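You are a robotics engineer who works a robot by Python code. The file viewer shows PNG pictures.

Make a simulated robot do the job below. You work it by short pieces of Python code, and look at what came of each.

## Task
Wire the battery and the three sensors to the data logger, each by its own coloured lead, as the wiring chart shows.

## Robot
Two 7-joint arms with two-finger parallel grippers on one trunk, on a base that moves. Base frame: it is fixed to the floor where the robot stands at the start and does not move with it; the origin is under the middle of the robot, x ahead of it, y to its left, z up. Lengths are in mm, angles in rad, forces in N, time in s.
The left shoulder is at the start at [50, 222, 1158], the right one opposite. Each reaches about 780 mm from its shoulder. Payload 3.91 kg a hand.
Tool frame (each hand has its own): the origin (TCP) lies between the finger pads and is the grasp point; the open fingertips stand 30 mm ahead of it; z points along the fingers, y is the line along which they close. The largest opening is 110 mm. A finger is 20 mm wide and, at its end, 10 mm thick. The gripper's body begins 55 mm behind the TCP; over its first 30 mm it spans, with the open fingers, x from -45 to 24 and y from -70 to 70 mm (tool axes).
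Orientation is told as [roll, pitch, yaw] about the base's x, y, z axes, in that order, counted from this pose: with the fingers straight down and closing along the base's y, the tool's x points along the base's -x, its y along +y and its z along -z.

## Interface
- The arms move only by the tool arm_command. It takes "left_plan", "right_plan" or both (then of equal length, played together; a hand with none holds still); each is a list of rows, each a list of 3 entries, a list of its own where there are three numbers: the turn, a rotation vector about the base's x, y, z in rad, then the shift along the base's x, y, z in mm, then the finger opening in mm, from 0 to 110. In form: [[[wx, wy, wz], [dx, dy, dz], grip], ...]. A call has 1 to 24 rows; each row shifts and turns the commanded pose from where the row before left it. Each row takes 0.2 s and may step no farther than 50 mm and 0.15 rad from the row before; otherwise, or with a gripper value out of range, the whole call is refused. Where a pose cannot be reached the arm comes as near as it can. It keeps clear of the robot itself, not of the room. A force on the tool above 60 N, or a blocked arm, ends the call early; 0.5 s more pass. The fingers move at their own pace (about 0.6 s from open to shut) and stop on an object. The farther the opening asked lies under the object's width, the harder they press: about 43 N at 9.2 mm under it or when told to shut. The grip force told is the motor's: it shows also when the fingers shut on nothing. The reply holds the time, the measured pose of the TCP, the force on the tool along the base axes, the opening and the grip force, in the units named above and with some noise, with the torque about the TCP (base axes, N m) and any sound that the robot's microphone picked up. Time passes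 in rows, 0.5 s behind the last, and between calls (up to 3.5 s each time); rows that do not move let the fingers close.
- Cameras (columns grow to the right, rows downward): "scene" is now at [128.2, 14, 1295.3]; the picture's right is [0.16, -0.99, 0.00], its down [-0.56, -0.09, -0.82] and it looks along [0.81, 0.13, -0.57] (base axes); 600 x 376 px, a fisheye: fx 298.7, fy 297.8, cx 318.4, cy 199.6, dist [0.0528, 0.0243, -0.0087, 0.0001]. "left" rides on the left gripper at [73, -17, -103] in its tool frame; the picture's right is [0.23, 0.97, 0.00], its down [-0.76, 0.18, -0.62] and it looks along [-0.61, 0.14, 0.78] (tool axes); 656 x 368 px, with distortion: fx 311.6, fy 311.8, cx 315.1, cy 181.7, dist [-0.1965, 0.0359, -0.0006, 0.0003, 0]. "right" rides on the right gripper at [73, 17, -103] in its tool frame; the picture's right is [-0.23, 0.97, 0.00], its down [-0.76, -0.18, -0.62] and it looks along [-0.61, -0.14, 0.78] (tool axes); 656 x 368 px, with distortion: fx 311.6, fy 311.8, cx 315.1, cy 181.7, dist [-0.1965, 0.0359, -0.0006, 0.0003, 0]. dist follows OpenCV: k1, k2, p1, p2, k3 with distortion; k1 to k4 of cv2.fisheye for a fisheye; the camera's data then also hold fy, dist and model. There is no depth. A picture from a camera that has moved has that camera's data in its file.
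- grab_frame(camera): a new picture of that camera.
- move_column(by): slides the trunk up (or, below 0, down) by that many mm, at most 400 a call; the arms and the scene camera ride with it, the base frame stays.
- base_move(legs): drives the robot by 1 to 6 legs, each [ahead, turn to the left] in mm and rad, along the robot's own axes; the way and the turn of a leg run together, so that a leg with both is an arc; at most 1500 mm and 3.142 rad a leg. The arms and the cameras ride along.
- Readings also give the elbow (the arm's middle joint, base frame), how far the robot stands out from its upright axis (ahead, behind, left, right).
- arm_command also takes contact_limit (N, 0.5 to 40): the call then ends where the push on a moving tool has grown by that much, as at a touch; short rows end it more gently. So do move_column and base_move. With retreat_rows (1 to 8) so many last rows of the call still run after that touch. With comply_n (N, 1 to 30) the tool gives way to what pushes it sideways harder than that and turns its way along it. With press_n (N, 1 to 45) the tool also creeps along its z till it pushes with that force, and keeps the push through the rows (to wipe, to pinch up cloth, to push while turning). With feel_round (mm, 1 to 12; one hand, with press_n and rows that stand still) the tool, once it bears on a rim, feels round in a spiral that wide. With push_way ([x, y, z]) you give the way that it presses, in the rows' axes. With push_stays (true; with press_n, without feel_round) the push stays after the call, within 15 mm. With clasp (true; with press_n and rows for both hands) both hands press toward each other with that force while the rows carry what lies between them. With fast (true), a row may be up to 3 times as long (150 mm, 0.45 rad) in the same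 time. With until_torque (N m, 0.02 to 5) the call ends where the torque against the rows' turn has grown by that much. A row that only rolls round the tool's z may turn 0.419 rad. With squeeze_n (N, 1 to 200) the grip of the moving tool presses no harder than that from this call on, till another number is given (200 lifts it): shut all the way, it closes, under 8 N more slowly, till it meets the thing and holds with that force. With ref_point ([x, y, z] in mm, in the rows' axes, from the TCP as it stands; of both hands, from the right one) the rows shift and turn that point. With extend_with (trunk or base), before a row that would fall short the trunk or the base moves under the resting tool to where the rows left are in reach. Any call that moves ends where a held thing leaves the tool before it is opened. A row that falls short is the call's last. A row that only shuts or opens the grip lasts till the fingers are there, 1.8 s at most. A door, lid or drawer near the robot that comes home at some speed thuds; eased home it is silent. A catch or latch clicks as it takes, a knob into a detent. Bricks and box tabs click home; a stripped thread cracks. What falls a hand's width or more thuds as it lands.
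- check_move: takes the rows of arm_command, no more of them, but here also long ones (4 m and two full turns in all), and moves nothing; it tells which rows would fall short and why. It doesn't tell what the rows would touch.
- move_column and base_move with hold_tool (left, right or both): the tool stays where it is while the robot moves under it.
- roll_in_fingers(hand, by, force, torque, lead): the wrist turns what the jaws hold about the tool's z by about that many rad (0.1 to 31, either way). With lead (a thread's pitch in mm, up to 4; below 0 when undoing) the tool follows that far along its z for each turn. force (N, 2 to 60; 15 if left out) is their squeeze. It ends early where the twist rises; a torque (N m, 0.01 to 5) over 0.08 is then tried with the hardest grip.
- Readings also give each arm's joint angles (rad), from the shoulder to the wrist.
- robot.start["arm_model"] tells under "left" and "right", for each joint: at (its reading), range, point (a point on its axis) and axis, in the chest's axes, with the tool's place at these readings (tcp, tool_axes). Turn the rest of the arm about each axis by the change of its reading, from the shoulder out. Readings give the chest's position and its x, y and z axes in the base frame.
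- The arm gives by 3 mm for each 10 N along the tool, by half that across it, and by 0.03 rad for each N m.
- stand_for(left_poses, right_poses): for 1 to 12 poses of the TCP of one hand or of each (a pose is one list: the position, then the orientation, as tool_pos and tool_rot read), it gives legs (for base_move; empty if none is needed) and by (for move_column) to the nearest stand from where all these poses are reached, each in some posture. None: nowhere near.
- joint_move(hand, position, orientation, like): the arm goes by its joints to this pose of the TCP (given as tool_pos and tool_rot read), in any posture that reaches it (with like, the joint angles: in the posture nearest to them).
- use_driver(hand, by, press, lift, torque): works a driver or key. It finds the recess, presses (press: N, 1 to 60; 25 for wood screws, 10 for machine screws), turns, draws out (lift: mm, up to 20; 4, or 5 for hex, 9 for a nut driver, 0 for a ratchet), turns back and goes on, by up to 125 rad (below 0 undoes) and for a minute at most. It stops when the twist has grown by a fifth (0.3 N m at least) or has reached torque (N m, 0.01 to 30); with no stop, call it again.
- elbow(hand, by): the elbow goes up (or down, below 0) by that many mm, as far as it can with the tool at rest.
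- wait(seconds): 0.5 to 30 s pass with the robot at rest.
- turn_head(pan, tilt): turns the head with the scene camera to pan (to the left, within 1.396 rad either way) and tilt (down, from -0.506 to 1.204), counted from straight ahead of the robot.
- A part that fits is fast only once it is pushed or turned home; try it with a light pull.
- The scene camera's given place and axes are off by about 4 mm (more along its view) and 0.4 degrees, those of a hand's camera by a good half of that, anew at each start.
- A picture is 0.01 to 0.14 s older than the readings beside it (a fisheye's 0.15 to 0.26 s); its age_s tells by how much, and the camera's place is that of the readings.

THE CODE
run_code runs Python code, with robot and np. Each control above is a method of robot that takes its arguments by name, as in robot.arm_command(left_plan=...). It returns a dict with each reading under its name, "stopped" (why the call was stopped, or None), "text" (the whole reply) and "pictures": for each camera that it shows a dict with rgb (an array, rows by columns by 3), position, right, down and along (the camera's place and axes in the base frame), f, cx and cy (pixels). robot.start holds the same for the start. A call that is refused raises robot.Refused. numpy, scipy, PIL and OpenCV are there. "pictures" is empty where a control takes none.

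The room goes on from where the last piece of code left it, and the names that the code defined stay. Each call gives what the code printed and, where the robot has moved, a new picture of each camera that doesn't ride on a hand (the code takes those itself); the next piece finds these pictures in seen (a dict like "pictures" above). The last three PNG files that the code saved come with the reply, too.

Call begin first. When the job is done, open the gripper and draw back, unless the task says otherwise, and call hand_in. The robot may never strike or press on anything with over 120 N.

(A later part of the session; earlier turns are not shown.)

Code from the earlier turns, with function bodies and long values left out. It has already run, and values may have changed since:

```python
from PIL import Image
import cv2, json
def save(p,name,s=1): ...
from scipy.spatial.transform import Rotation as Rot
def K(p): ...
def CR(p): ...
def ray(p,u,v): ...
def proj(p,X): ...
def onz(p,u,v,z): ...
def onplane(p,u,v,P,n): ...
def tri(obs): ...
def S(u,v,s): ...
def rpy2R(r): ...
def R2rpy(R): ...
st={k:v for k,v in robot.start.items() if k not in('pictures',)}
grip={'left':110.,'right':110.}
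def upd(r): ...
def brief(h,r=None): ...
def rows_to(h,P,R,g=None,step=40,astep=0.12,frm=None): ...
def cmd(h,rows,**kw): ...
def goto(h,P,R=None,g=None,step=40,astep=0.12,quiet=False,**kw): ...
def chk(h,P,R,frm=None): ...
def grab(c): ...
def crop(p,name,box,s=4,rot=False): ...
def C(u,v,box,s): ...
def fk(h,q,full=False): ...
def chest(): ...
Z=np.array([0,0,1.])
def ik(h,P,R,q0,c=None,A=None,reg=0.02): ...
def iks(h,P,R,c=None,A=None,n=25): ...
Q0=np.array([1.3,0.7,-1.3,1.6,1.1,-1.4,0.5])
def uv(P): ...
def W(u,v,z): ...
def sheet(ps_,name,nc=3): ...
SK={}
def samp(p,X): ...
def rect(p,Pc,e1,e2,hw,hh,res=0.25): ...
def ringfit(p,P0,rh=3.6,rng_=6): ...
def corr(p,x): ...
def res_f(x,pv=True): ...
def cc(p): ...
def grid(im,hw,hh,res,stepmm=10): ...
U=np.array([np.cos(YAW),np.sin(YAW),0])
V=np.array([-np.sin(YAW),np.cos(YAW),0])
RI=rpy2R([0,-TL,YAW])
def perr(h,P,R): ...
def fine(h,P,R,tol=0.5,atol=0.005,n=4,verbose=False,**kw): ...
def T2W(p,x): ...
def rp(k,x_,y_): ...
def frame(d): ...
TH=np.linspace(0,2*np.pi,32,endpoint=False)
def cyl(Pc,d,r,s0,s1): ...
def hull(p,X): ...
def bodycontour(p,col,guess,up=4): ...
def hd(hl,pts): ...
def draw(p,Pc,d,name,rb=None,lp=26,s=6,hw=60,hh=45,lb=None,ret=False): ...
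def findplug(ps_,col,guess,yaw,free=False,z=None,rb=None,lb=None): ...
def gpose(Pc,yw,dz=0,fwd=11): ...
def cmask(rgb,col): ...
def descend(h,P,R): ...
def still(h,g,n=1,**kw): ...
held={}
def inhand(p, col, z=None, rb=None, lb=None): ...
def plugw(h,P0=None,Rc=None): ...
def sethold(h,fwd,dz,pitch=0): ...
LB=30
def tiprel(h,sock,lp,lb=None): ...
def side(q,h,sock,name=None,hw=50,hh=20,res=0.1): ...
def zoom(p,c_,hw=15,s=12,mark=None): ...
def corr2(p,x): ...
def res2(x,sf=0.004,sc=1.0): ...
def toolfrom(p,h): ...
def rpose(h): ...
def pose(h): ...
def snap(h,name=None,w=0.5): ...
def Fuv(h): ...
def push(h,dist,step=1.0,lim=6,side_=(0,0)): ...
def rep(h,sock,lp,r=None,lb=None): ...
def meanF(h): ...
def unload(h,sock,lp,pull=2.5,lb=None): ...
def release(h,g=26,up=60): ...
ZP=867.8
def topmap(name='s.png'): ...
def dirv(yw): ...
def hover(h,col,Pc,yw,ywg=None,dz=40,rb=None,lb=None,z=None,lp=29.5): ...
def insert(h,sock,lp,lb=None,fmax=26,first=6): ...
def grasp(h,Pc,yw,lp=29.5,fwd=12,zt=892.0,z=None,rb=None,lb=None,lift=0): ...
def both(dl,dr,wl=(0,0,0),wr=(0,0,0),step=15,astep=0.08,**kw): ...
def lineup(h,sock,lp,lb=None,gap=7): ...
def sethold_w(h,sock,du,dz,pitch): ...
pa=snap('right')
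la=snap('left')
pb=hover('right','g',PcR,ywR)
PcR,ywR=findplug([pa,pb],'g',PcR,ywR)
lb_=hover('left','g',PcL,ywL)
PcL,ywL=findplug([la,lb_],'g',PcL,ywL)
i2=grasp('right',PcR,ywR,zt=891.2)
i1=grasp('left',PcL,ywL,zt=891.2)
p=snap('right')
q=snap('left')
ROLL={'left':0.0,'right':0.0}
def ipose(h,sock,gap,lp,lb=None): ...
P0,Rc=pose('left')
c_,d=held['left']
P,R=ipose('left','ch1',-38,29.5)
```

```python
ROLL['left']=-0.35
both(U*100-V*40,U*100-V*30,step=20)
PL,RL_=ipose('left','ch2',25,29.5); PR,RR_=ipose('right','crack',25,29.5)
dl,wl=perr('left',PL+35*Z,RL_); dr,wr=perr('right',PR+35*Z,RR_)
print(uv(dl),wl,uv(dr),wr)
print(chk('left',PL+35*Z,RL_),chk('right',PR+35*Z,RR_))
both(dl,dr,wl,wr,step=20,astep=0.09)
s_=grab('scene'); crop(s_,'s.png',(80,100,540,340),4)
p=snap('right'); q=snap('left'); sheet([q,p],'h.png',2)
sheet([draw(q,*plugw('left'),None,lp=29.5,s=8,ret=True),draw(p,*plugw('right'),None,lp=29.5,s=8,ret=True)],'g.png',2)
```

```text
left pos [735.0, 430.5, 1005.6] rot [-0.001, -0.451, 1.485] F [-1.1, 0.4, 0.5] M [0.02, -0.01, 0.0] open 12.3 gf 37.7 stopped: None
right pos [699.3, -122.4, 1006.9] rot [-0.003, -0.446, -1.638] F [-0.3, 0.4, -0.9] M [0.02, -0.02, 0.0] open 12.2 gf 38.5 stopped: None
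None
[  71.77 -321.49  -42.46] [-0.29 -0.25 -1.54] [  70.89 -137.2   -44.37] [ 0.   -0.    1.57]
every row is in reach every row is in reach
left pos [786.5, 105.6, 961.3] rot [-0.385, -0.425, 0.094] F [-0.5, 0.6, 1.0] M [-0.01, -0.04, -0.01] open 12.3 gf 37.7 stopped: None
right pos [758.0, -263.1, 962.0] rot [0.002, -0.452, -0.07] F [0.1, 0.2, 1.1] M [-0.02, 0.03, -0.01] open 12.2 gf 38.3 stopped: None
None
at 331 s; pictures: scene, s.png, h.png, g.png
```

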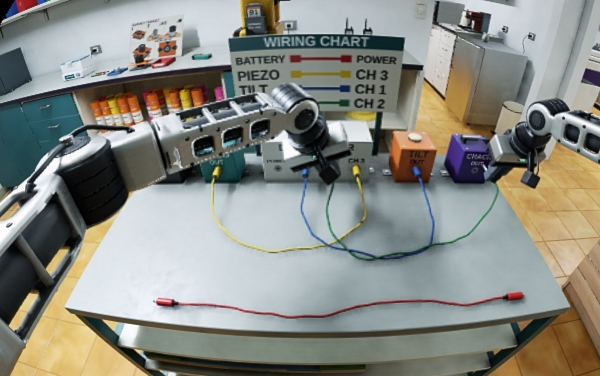

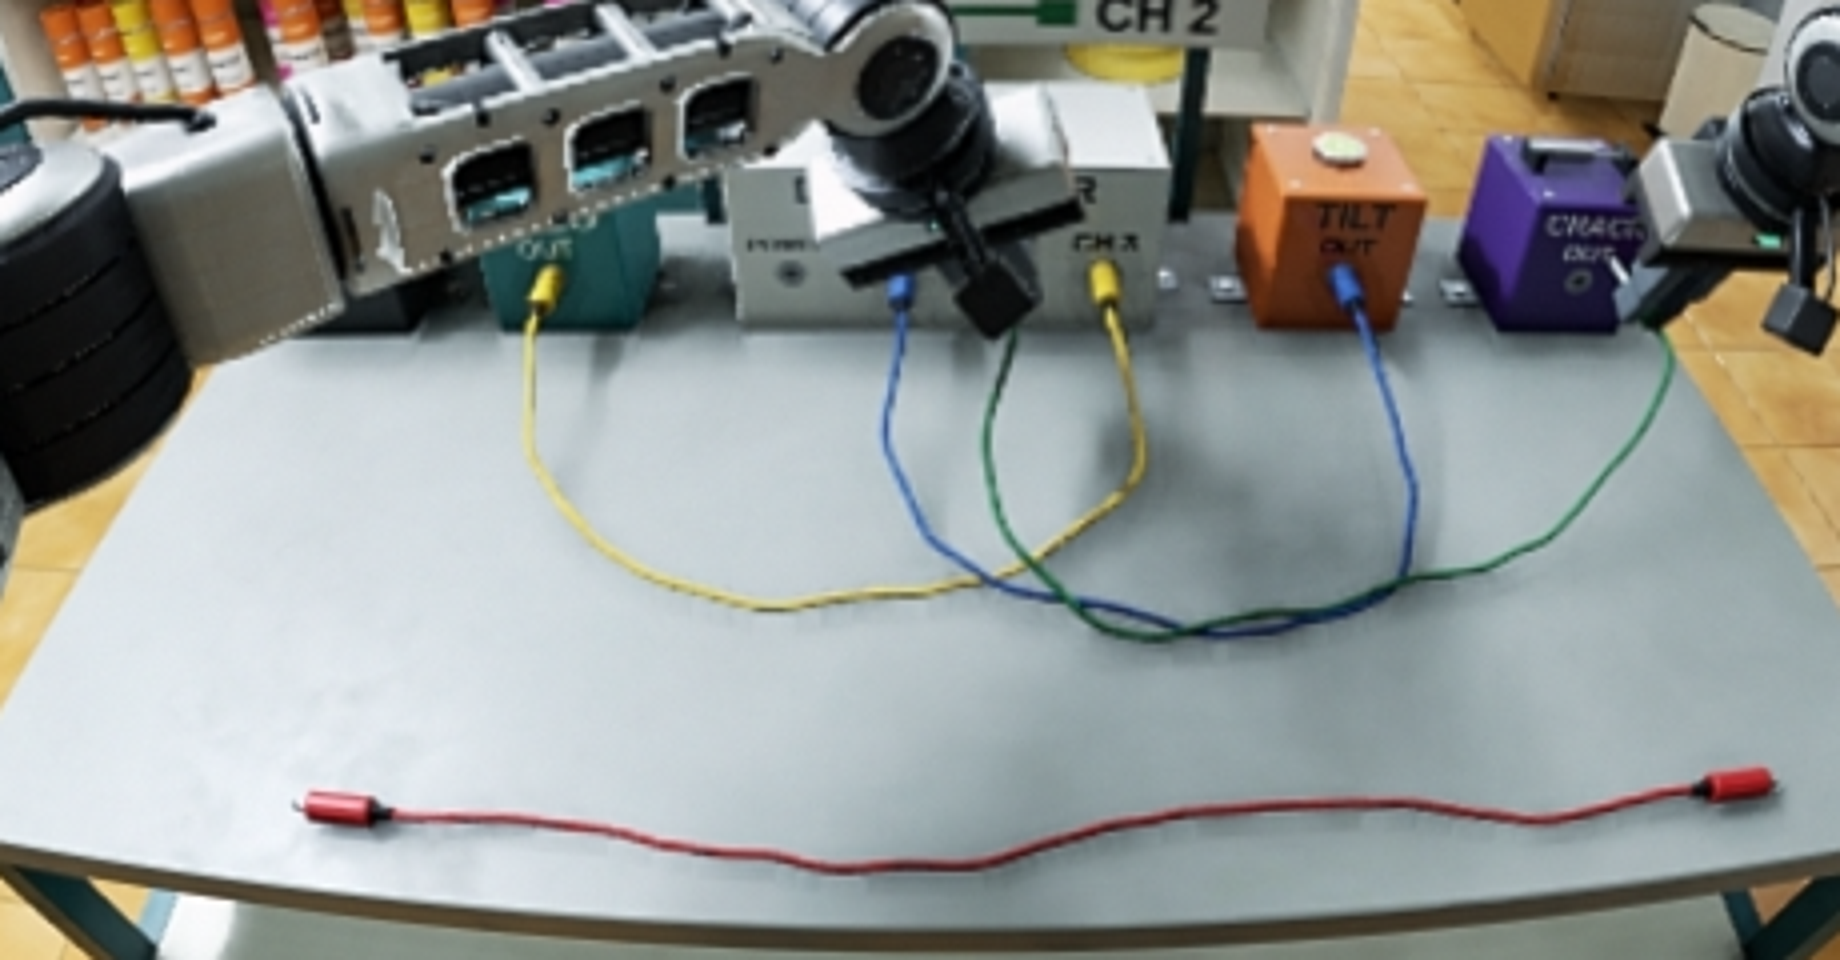

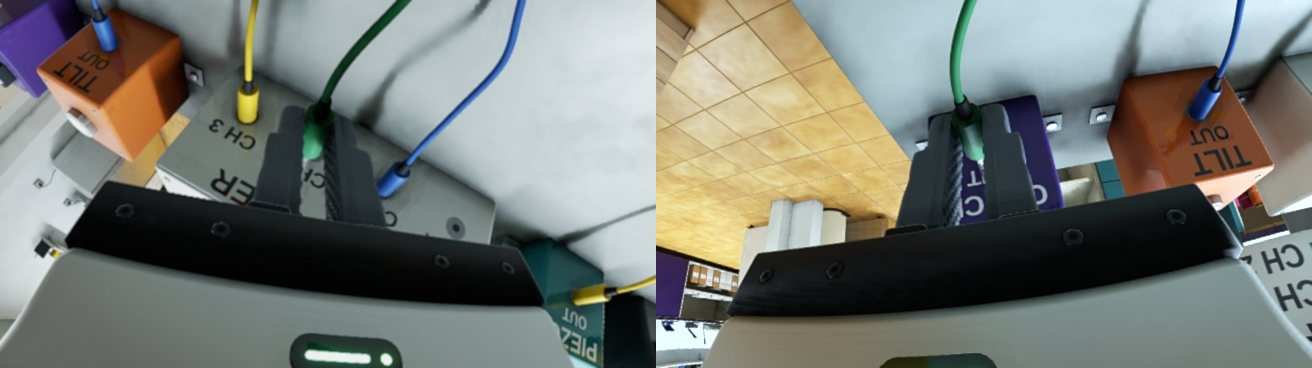

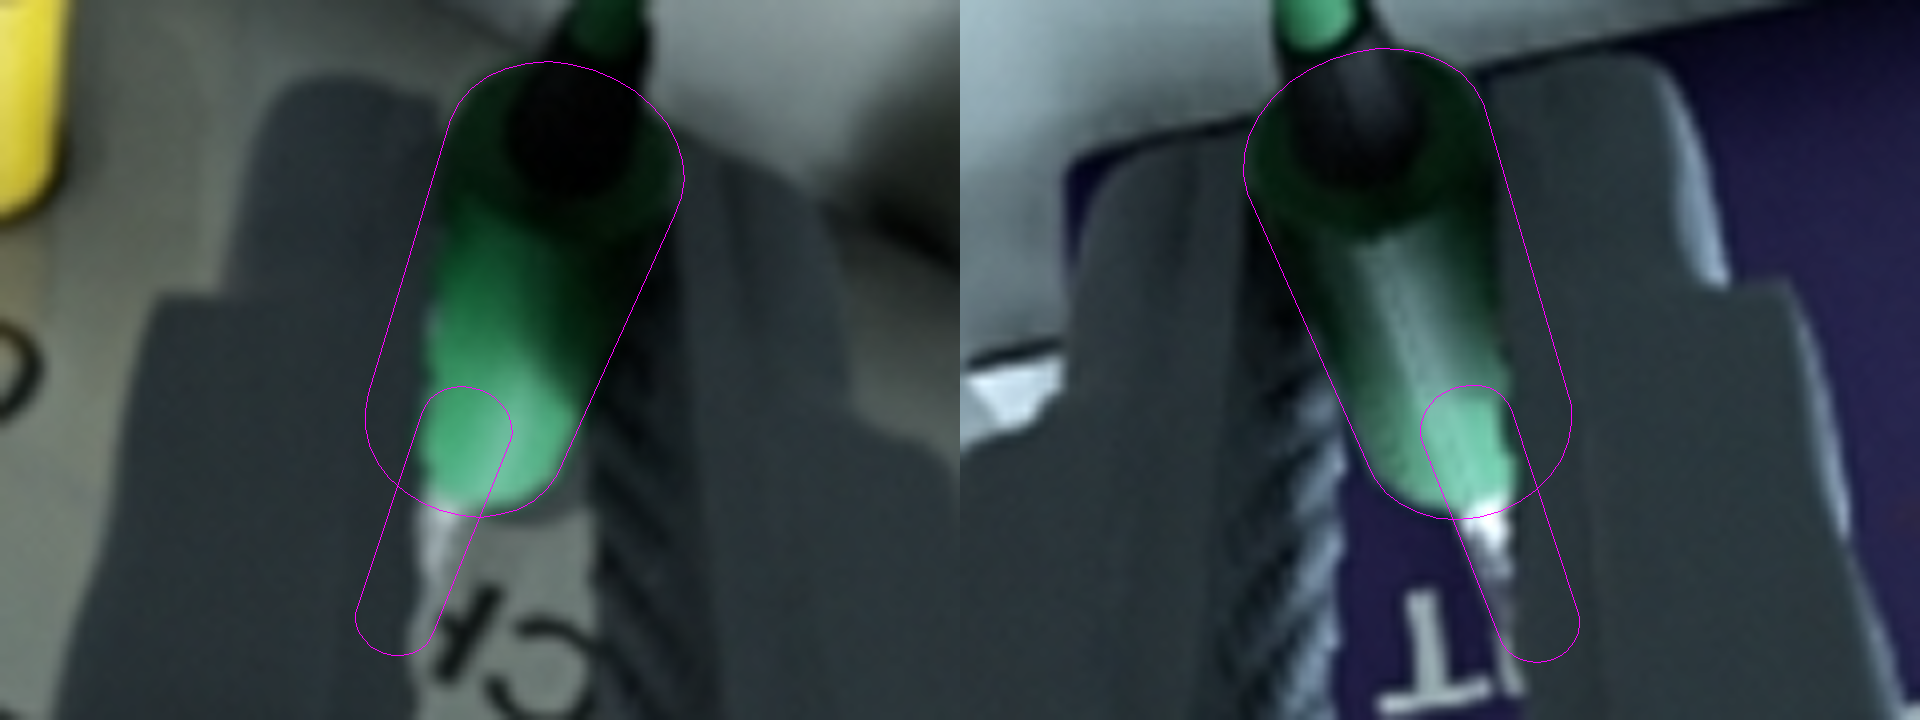

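```python
def release(h,g=26,up=60):
    Zr=Rot.from_rotvec(U*ROLL[h]).apply(Z)
    r=cmd(h,[[[0,0,0],[0,0,0],a] for a in(10,14,18,22,g,g)]); print(r.get('heard'),st[h+'_opening'],Fuv(h))
    cmd(h,[[[0,0,0],(-U*2+Zr*5).tolist(),g]]*4+[[[0,0,0],(-U*10+Zr*(up-20)/3).tolist(),g]]*3); brief(h)
dl,wl=perr('left',PL,RL_); dr,wr=perr('right',PR,RR_)
both(dl,dr,wl,wr,step=10,astep=0.1)
lineup('right','crack',29.5)
ok=insert('right','crack',29.5); print(ok)
if ok:
    unload('right','crack',29.5); release('right')
p=snap('right'); save(p,'r.png',2)
q=snap('left'); draw(q,*plugw('left'),'g.png',lp=29.5,s=8)
```

```text
left pos [784.3, 105.6, 927.6] rot [-0.385, -0.421, 0.098] F [0.4, -0.8, -0.5] M [-0.02, 0.01, 0.0] open 12.3 gf 37.7 stopped: None
right pos [760.4, -263.6, 928.0] rot [0.002, -0.452, -0.071] F [0.3, 0.5, -0.5] M [-0.01, -0.02, -0.03] open 12.2 gf 38.1 stopped: None
None
tip [-5.28 -1.27  0.7 ] ang [ 0.37 -1.03] F [ 0.09  0.11 -0.5 ] M [-0.05, -0.01, 0.04] open 12.2 []
STOP stopped in row 10 (right hand): the force on the tool changed by as much as was asked; the commanded pose now lies on the row's line, as far along as the tool got
tip [ 0.   -0.83  0.14] ang [-0.36  0.39] F [-1.6  -0.01  0.1 ] M [-0.02, -0.07, 0.01] open 12.2 []
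on the rim
False
at 339 s; pictures: scene, r.png, g.png
```

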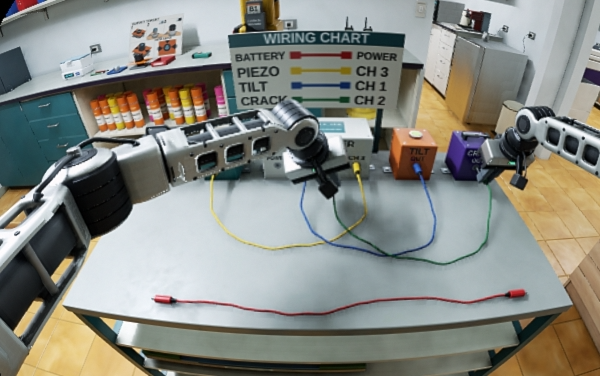

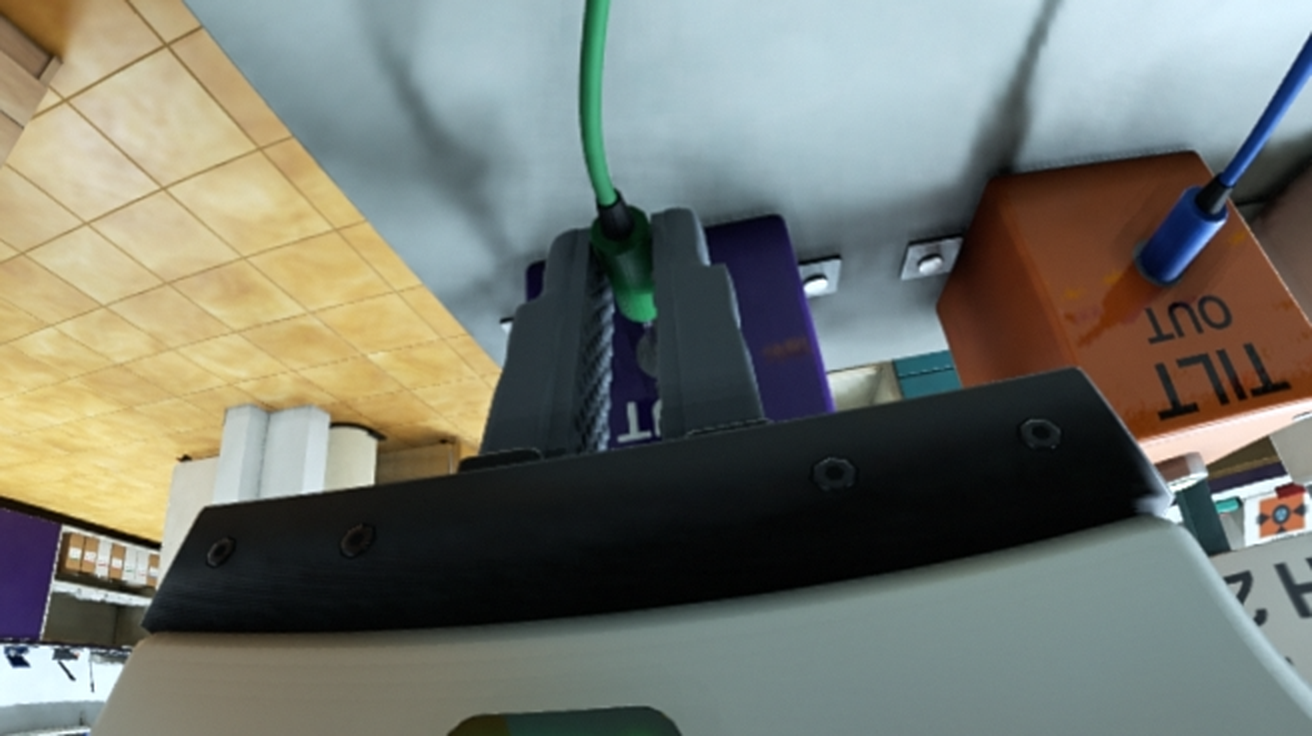

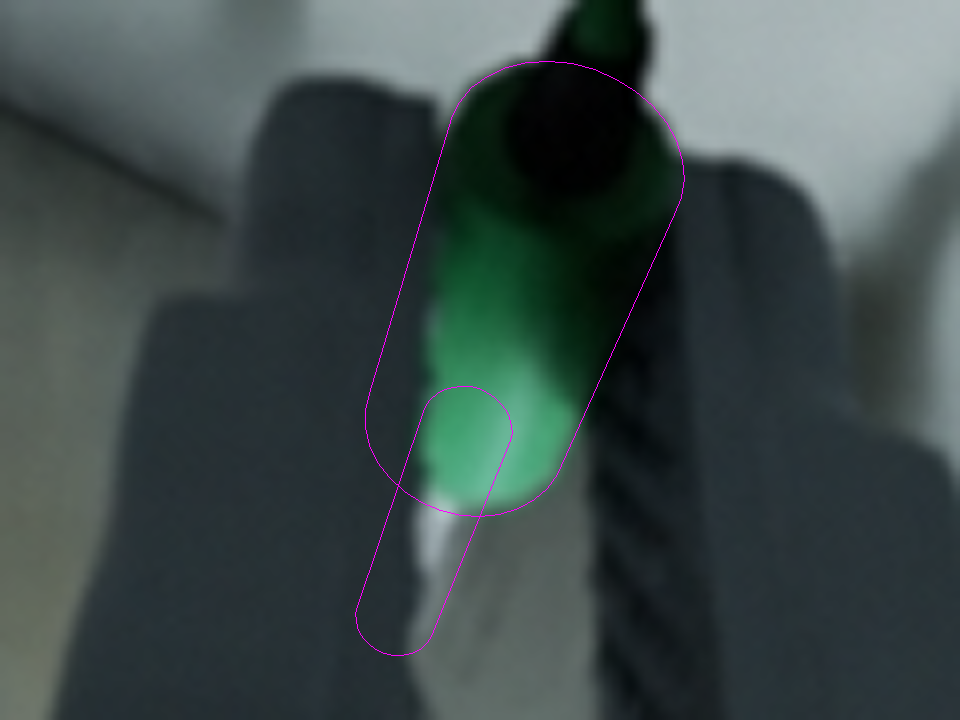

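```python
cmd('right',[[[0,0,0],(-U*2).tolist(),0]]*2)
p=snap('right'); rep('right','crack',29.5)
im=draw(p,*plugw('right'),None,lp=29.5,s=10,ret=True,hh=55)
pc,dd=plugw('right'); c0=proj(p,pc+dd*8); x0=int(c0[0]-60); y0=int(c0[1]-55)
for r_ in(9,3.6):
    X=SK['crack']+r_*(np.cos(TH)[:,None]*V+np.sin(TH)[:,None]*Z)
    cv2.polylines(im,[np.round((proj(p,X)-[x0,y0]+.5)*10-.5).astype(np.int32)],True,(0,255,255),1)
im=(255*(im/255.)**0.6).astype(np.uint8)
Image.fromarray(im).save('g.png')
```

```text
tip [-3.43 -1.25 -0.2 ] ang [-2.45 -1.79] F [ 0.1   0.01 -0.3 ] M [0.0, -0.03, 0.0] open 12.2 []
at 340 s; pictures: scene, g.png
```

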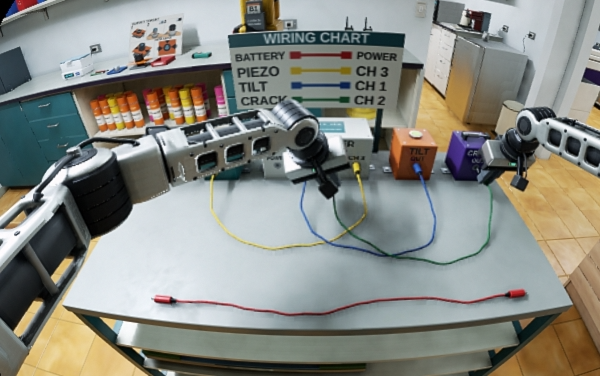

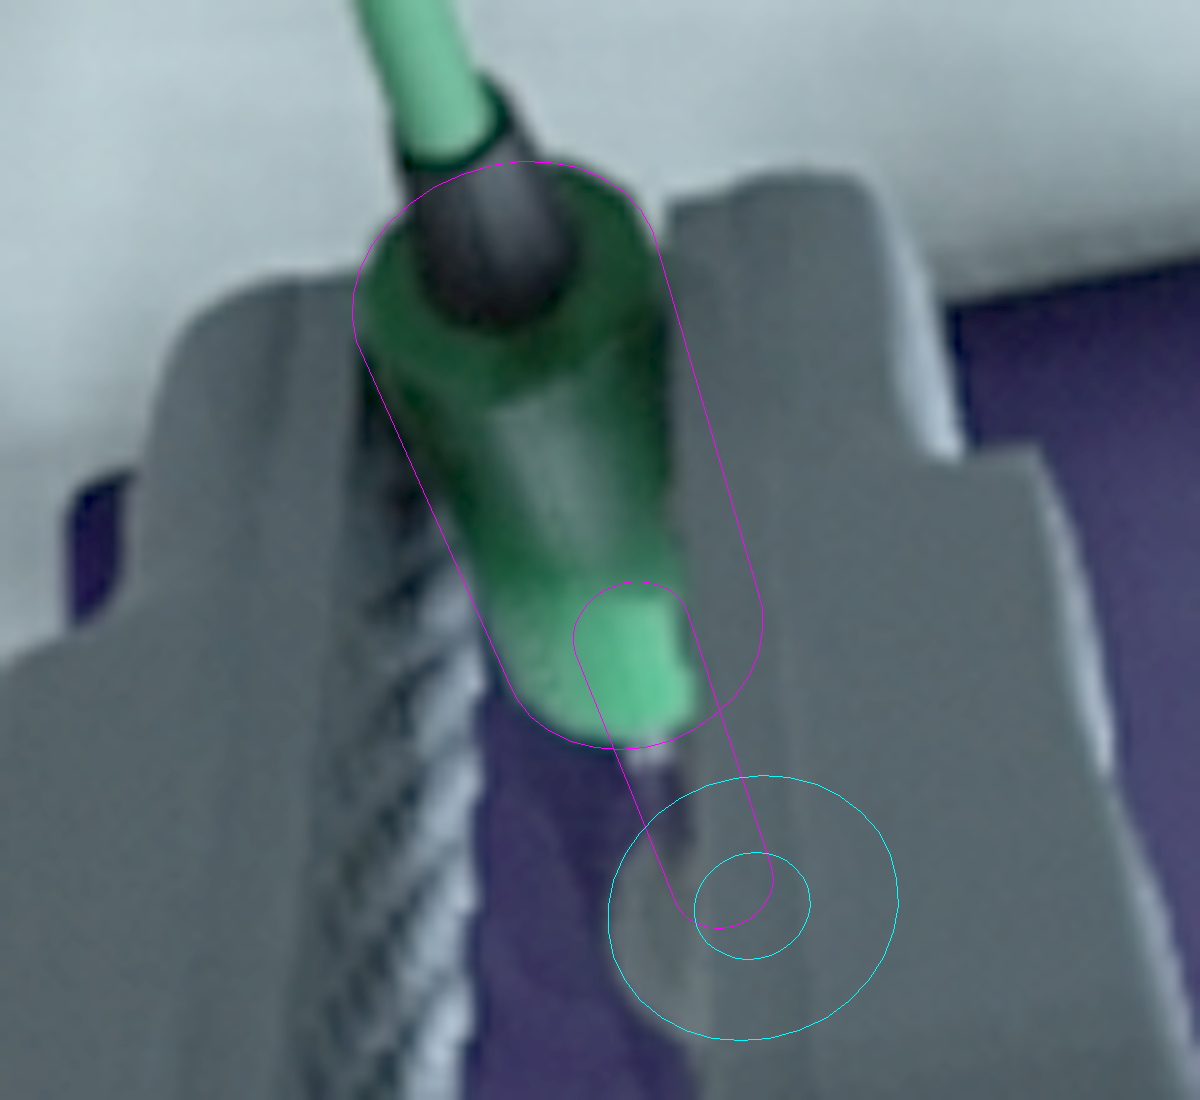

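```python
SK['crack']=SK['crack']+0.7*Z
P0,Rc=pose('right'); c_,d=held['right']; held['right']=(c_+Rc.T@(-Z*0.4),d)
def center(h,sock,lp,lb=None,tol=0.55,n=6,gap=3.5):
    for i in range(n):
        t,a=tiprel(h,sock,lp,lb)
        if np.hypot(t[1],t[2])<tol: break
        du=np.clip(-gap-t[0],-3,3)*0.5
        cmd(h,[[[0,0,0],(U*du-0.6*(V*t[1]+Z*t[2])).tolist(),grip[h]]],contact_limit=4)
    rep(h,sock,lp,lb=lb)
center('right','crack',29.5)
ok=insert('right','crack',29.5); print(ok)
if ok:
    unload('right','crack',29.5); release('right')
p=snap('right'); save(p,'r.png',2)
```

```text
tip [-4.19  0.43  0.14] ang [-2.1  -1.36] F [ 0.58  0.34 -0.2 ] M [0.0, -0.01, 0.0] open 12.2 []
tip [6.53 1.02 0.11] ang [-0.48 -1.54] F [-0.25  0.68 -0.2 ] M [0.02, -0.01, 0.01] open 12.2 []
tip [11.66 -0.11 -0.43] ang [-1.62 -5.35] F [-3.06  0.79  1.4 ] M [0.03, 0.02, 0.04] open 12.2 []
tip [17.34  0.03 -0.05] ang [-4.08 -9.23] F [-7.04  0.32  1.1 ] M [-0.01, 0.13, 0.02] open 12.2 []
tip [23.87  0.14  0.  ] ang [ -0.07 -11.67] F [-8.54  3.23  1.1 ] M [0.04, 0.2, 0.05] open 12.2 []
tip [25.85  0.7   0.07] ang [ -3.21 -16.15] F [-9.14  0.28  0.1 ] M [0.02, 0.24, 0.03] open 12.2 []
tip [27.33  0.89 -0.72] ang [ -3.79 -14.89] F [-8.95  0.49  0.  ] M [0.04, 0.23, 0.01] open 12.2 ['heard: snap']
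heard snap
tip [28.94  0.53  0.35] ang [ -3.82 -19.52] F [-11.04   0.25   0.2 ] M [0.03, 0.29, 0.02] open 12.2 []
tip [28.83  0.67  1.05] ang [ -4.38 -21.74] F [-16.37   0.49   2.1 ] M [0.02, 0.43, -0.01] open 12.2 []
True
tip [29.86  0.46  0.66] ang [-4.25 -4.36] F [ 3.16 -2.29 -2.2 ] M [-0.08, 0.15, -0.08] open 12.1 []
None 26.5 [-0.27  0.98 -0.2 ]
right pos [774.6, -265.2, 989.3] rot [-0.003, -0.443, -0.072] F [-0.1, 0.2, -0.2] M [0.02, 0.04, -0.02] open 26.5 gf 0.1 stopped: None
at 363 s; pictures: scene, r.png
```

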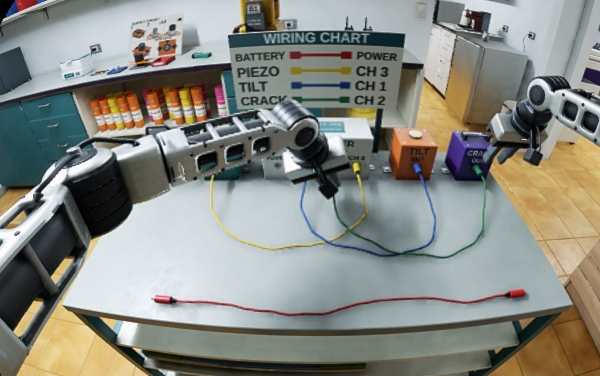

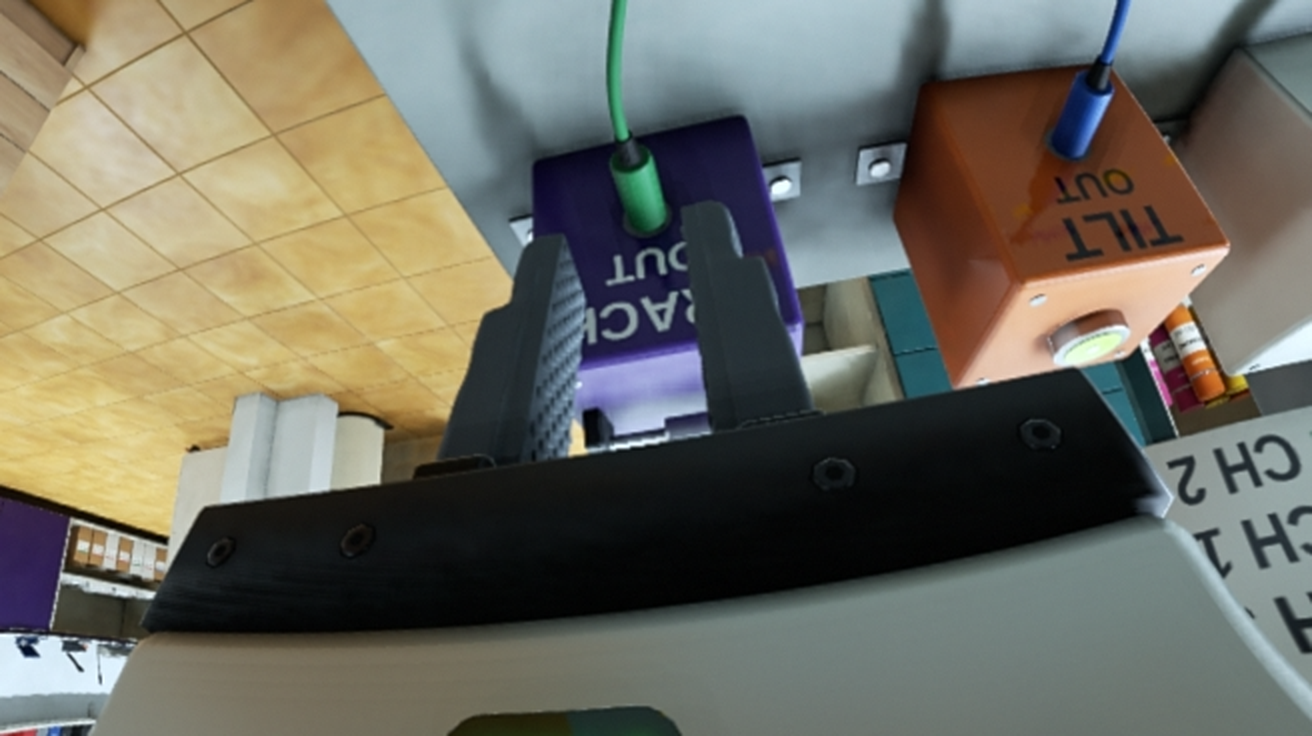

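```python
goto('right',W(700,-150,1010),RI,g=36,quiet=True)
lineup('left','ch2',29.5); center('left','ch2',29.5)
def ringview(h,sock,lp,name='g.png',rb=None,lb=None,rh=3.6):
    p=snap(h); pc,dd=plugw(h,p['tcp'],p['R'])
    im=draw(p,pc,dd,None,lp=lp,s=10,ret=True,hh=55,rb=rb,lb=lb)
    c0=proj(p,pc+dd*8); x0=int(c0[0]-60); y0=int(c0[1]-55)
    for r_ in(9,rh):
        X=SK[sock]+r_*(np.cos(TH)[:,None]*V+np.sin(TH)[:,None]*Z)
        cv2.polylines(im,[np.round((proj(p,X)-[x0,y0]+.5)*10-.5).astype(np.int32)],True,(0,255,255),1)
    Image.fromarray((255*(im/255.)**0.6).astype(np.uint8)).save(name)
ringview('left','ch2',29.5)
ok=insert('left','ch2',29.5); print(ok,st['left_joint angles'])
if ok:
    unload('left','ch2',29.5); release('left')
q=snap('left'); save(q,'l.png',2)
```

```text
tip [-6.65 -0.2   0.05] ang [ 2.   -1.16] F [-0.41  0.07  0.3 ] M [0.03, 0.02, 0.0] open 12.3 []
tip [-6.65 -0.2   0.04] ang [ 2.02 -1.2 ] F [-0.41  0.07  0.3 ] M [0.03, 0.02, 0.0] open 12.3 []
tip [ 6.09 -0.32  0.48] ang [-4.84  1.18] F [-1.79 -1.63  1.3 ] M [-0.04, 0.0, -0.07] open 12.3 []
tip [12.21 -1.6  -0.29] ang [-5.02 -2.1 ] F [-3.12 -1.31  1.9 ] M [-0.03, 0.0, -0.11] open 12.3 []
tip [19.03 -1.05  1.33] ang [-5.77 -4.94] F [-5.47 -0.57  0.3 ] M [-0.03, 0.12, -0.14] open 12.3 []
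tip [24.22 -0.54  0.05] ang [-3.33 -7.81] F [-9.09 -0.42  2.8 ] M [0.0, 0.1, -0.08] open 12.3 []
tip [25.86 -0.77  0.93] ang [ -6.2  -10.21] F [-8.89  1.    1.3 ] M [0.01, 0.21, -0.09] open 12.3 []
tip [28.62 -1.34 -0.41] ang [ -6.22 -12.27] F [-9.46  0.56  1.9 ] M [0.03, 0.17, -0.09] open 12.3 ['heard: snap']
heard snap
tip [30.47 -1.64  0.85] ang [ -7.47 -16.09] F [-11.91  -0.21   0.  ] M [0.01, 0.3, -0.1] open 12.3 []
tip [29.46 -1.53  1.24] ang [-10.03 -17.75] F [-15.03   1.38   1.  ] M [0.03, 0.33, -0.11] open 12.3 []
True [1.407, -0.089, -1.429, 0.473, 1.414, -0.949, 0.618]
tip [29.88  0.37  0.64] ang [-2.79  2.37] F [ 3.93 -1.74 -1.8 ] M [-0.05, 0.02, -0.06] open 12.3 []
None 26.4 [ 0.31 -0.18  0.  ]
left pos [803.7, 124.7, 984.6] rot [-0.392, -0.422, 0.098] F [0.5, 0.1, -0.6] M [0.0, 0.0, 0.01] open 26.4 gf 0.1 stopped: None
at 386 s; pictures: scene, g.png, l.png
```

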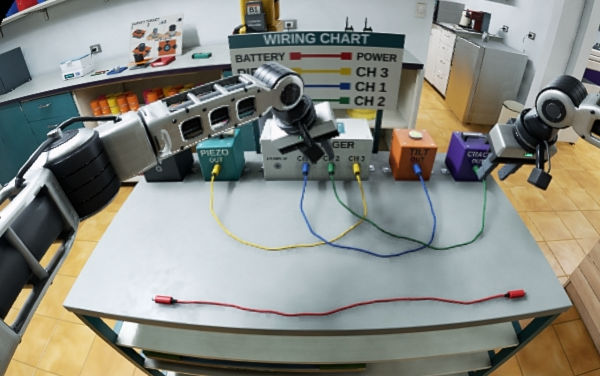

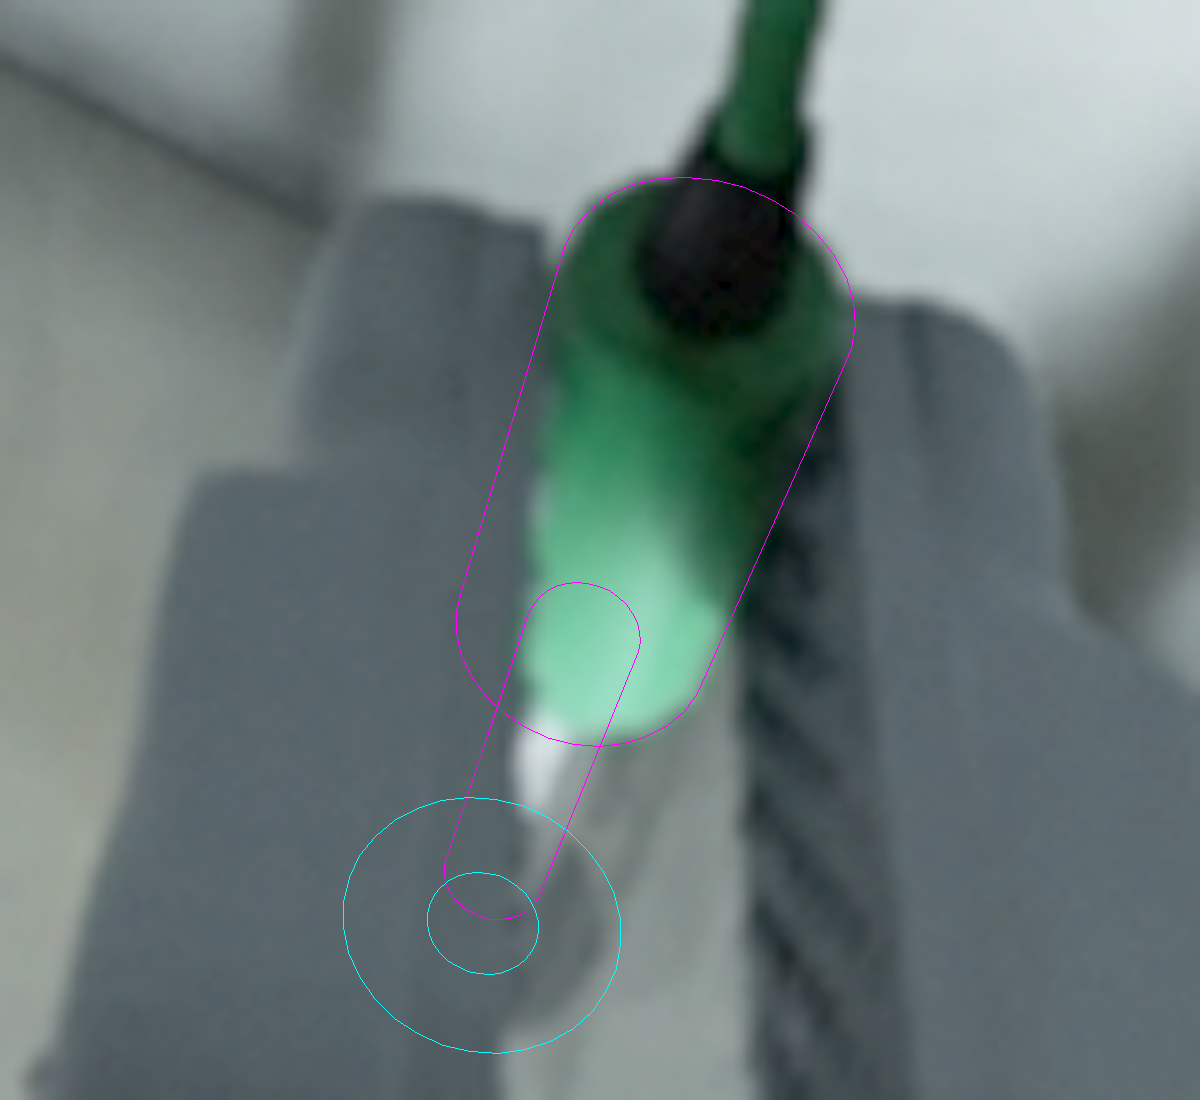

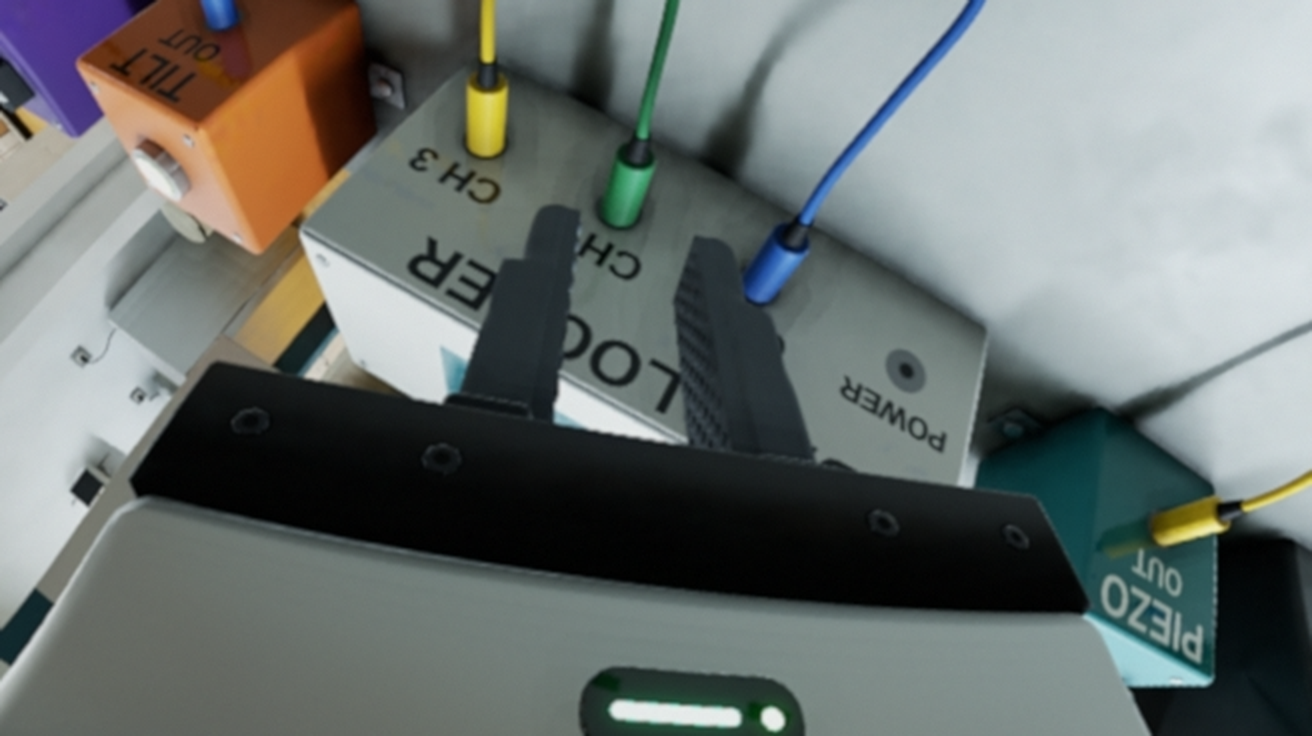

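```python
ROLL['left']=0
goto('left',W(720,280,1020),RI,g=36,quiet=True)
goto('left',W(520,440,1000),RI,quiet=True); goto('left',W(510,440,955),RI); print(st['left_joint angles'])
goto('right',W(520,-165,1000),RI,quiet=True); goto('right',W(510,-165,955),RI); print(st['right_joint angles'])
pa=snap('right'); la=snap('left')
ims=[grid(rect(la,W(520,442,869),-V,-U,45,25,0.1),45,25,0.1,5),grid(rect(pa,W(520,-168,869),-V,-U,45,25,0.1),45,25,0.1,5)]
sheet(ims,'g.png',2); sheet([la,pa],'h.png',2)
```

```text
left pos [536.4, 403.3, 954.9] rot [0.006, -0.444, -0.065] F [0.0, -0.4, 0.0] M [0.02, 0.01, -0.04] open 36.3 gf 0.0 stopped: None
[1.456, 1.372, -1.611, 2.505, 1.018, -1.332, 1.213]
right pos [496.1, -198.3, 956.6] rot [0.003, -0.442, -0.059] F [1.0, -0.6, 0.2] M [0.0, 0.11, -0.02] open 36.5 gf 0.1 stopped: None
[1.73, 1.663, -1.89, 2.382, 1.131, -1.145, 0.798]
at 396 s; pictures: scene, g.png, h.png
```

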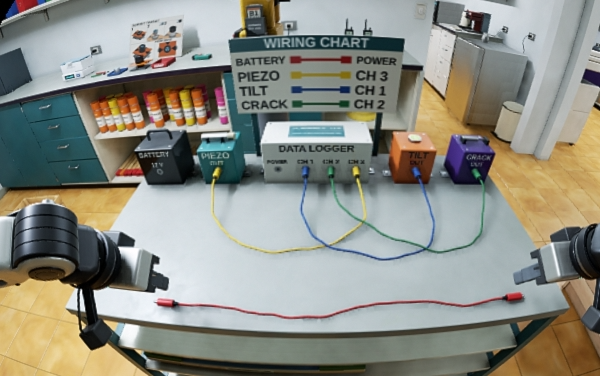

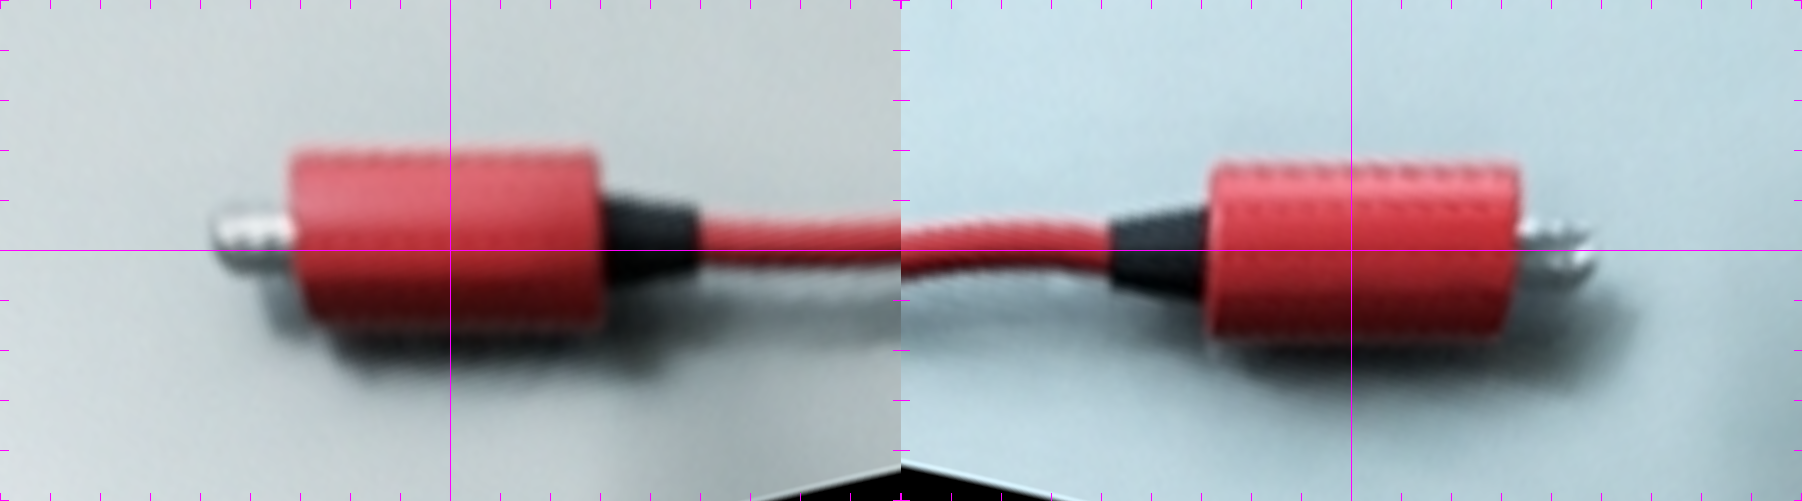

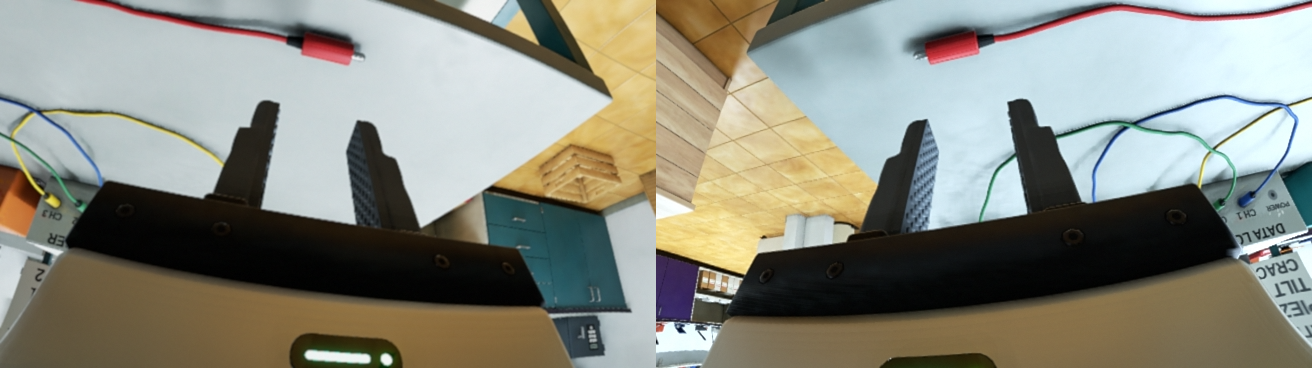

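```python
PcR,ywR=findplug([pa],'r',W(520,-168,ZP),-1.64); PcL,ywL=findplug([la],'r',W(520,442,ZP),1.5)
for h,Pc,yw in(('right',PcR,ywR),('left',PcL,ywL)):
    P,R=gpose(Pc,yw,0,12); P0,Rc=pose(h)
    rows=rows_to(h,P+65*Z,R,step=150,astep=0.3,frm=(P0,Rc))+rows_to(h,P,R,step=30,frm=(P+65*Z,R))
    print(h,robot.check_move(**{h+'_plan':rows})['text'])
```

```text
plug [ 520.56 -168.54  867.8 ] yaw -1.639 r,L 6.9 30 rms 0.31
plug [521.9  441.84 867.8 ] yaw 1.498 r,L 6.9 30 rms 0.31
right every row is in reach
left every row is in reach
at 396 s; pictures: scene
```

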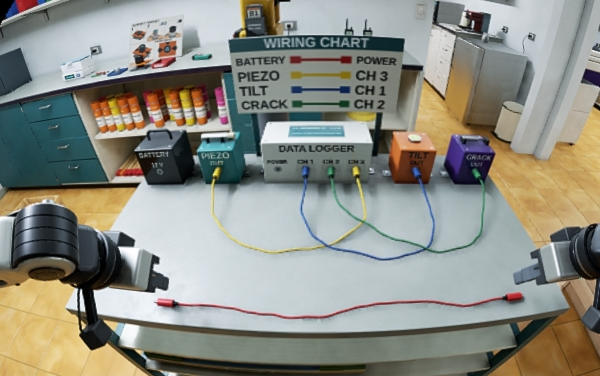

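```python
LPR=8.0
pb=hover('right','r',PcR,ywR); PcR,ywR=findplug([pa,pb],'r',PcR,ywR)
lb_=hover('left','r',PcL,ywL); PcL,ywL=findplug([la,lb_],'r',PcL,ywL)
sheet([draw(lb_,PcL,dirv(ywL),None,lp=LPR,ret=True),draw(pb,PcR,dirv(ywR),None,lp=LPR,ret=True)],'h.png',2)
i2=grasp('right',PcR,ywR,lp=LPR,zt=891.6); i1=grasp('left',PcL,ywL,lp=LPR,zt=891.2)
both(Z*15-V*2,Z*15+V*2,step=5)
both(Z*90-V*8+U*30,Z*90+U*30+V*8,step=15)
p=snap('right'); q=snap('left')
sheet([i1,i2,draw(q,*plugw('left'),None,lp=LPR,s=8,ret=True),draw(p,*plugw('right'),None,lp=LPR,s=8,ret=True)],'g.png',2)
```

```text
every row is in reach
right pos [509.7, -191.4, 931.3] rot [-0.004, -0.45, -1.64] F [0.8, -0.2, 0.7] M [0.0, -0.04, -0.01] open 36.5 gf 0.1 stopped: None
[1.562, 1.121, -1.81, 2.119, 1.201, -1.745, 2.585]
plug [ 521.31 -168.81  867.8 ] yaw -1.628 r,L 6.9 30 rms 1.9
every row is in reach
left pos [550.9, 394.3, 932.8] rot [-0.006, -0.449, 1.497] F [-0.4, 0.0, -0.2] M [0.03, 0.03, 0.06] open 36.3 gf 0.1 stopped: None
[1.566, 0.853, -1.773, 2.121, 1.323, -1.827, 2.84]
plug [521.92 441.92 867.8 ] yaw 1.504 r,L 6.9 30 rms 1.44
err [-0.58  0.38 -3.09] [-2.7  -0.47 -3.84] F [-0.01  0.2  -0.4 ]
STOP stopped in row 2 (right hand): the force on the tool changed by as much as was asked; the commanded pose now lies on the row's line, as far along as the tool got
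err [-1.06  0.8  -0.81] [-4.3  -0.31 -6.08] F [-0.03 -1.1  -0.5 ]
right pos [510.2, -190.6, 891.4] rot [0.0, -0.449, -1.618] F [0.2, -0.4, 0.6] M [-0.01, 0.04, -0.02] open 12.4 gf 40.7 stopped: None
fwd 13.536252690059094 dz -24.517162739682135
err [0.91 0.68 0.06] [-0.14  3.02  1.11] F [0.23 1.02 2.7 ]
left pos [549.7, 391.3, 891.0] rot [-0.002, -0.456, 1.504] F [0.4, 0.2, 4.2] M [-0.01, 0.0, 0.01] open 12.4 gf 40.9 stopped: None
fwd 12.277427657733593 dz -22.44023257224194
left pos [548.1, 389.5, 906.6] rot [-0.001, -0.455, 1.503] F [0.1, -0.5, 0.2] M [0.01, -0.01, -0.03] open 12.4 gf 40.6 stopped: None
right pos [510.0, -190.3, 905.8] rot [0.002, -0.449, -1.62] F [0.3, 0.3, -0.3] M [0.02, 0.02, -0.02] open 12.4 gf 39.8 stopped: None
None
left pos [578.2, 379.9, 996.9] rot [-0.001, -0.455, 1.504] F [1.5, -0.1, -0.2] M [0.0, 0.0, 0.01] open 12.4 gf 40.7 stopped: None
right pos [540.7, -183.8, 997.7] rot [0.0, -0.449, -1.618] F [0.1, 0.5, -0.1] M [0.0, -0.06, 0.0] open 12.4 gf 40.2 stopped: None
None
at 420 s; pictures: scene, h.png, g.png
```

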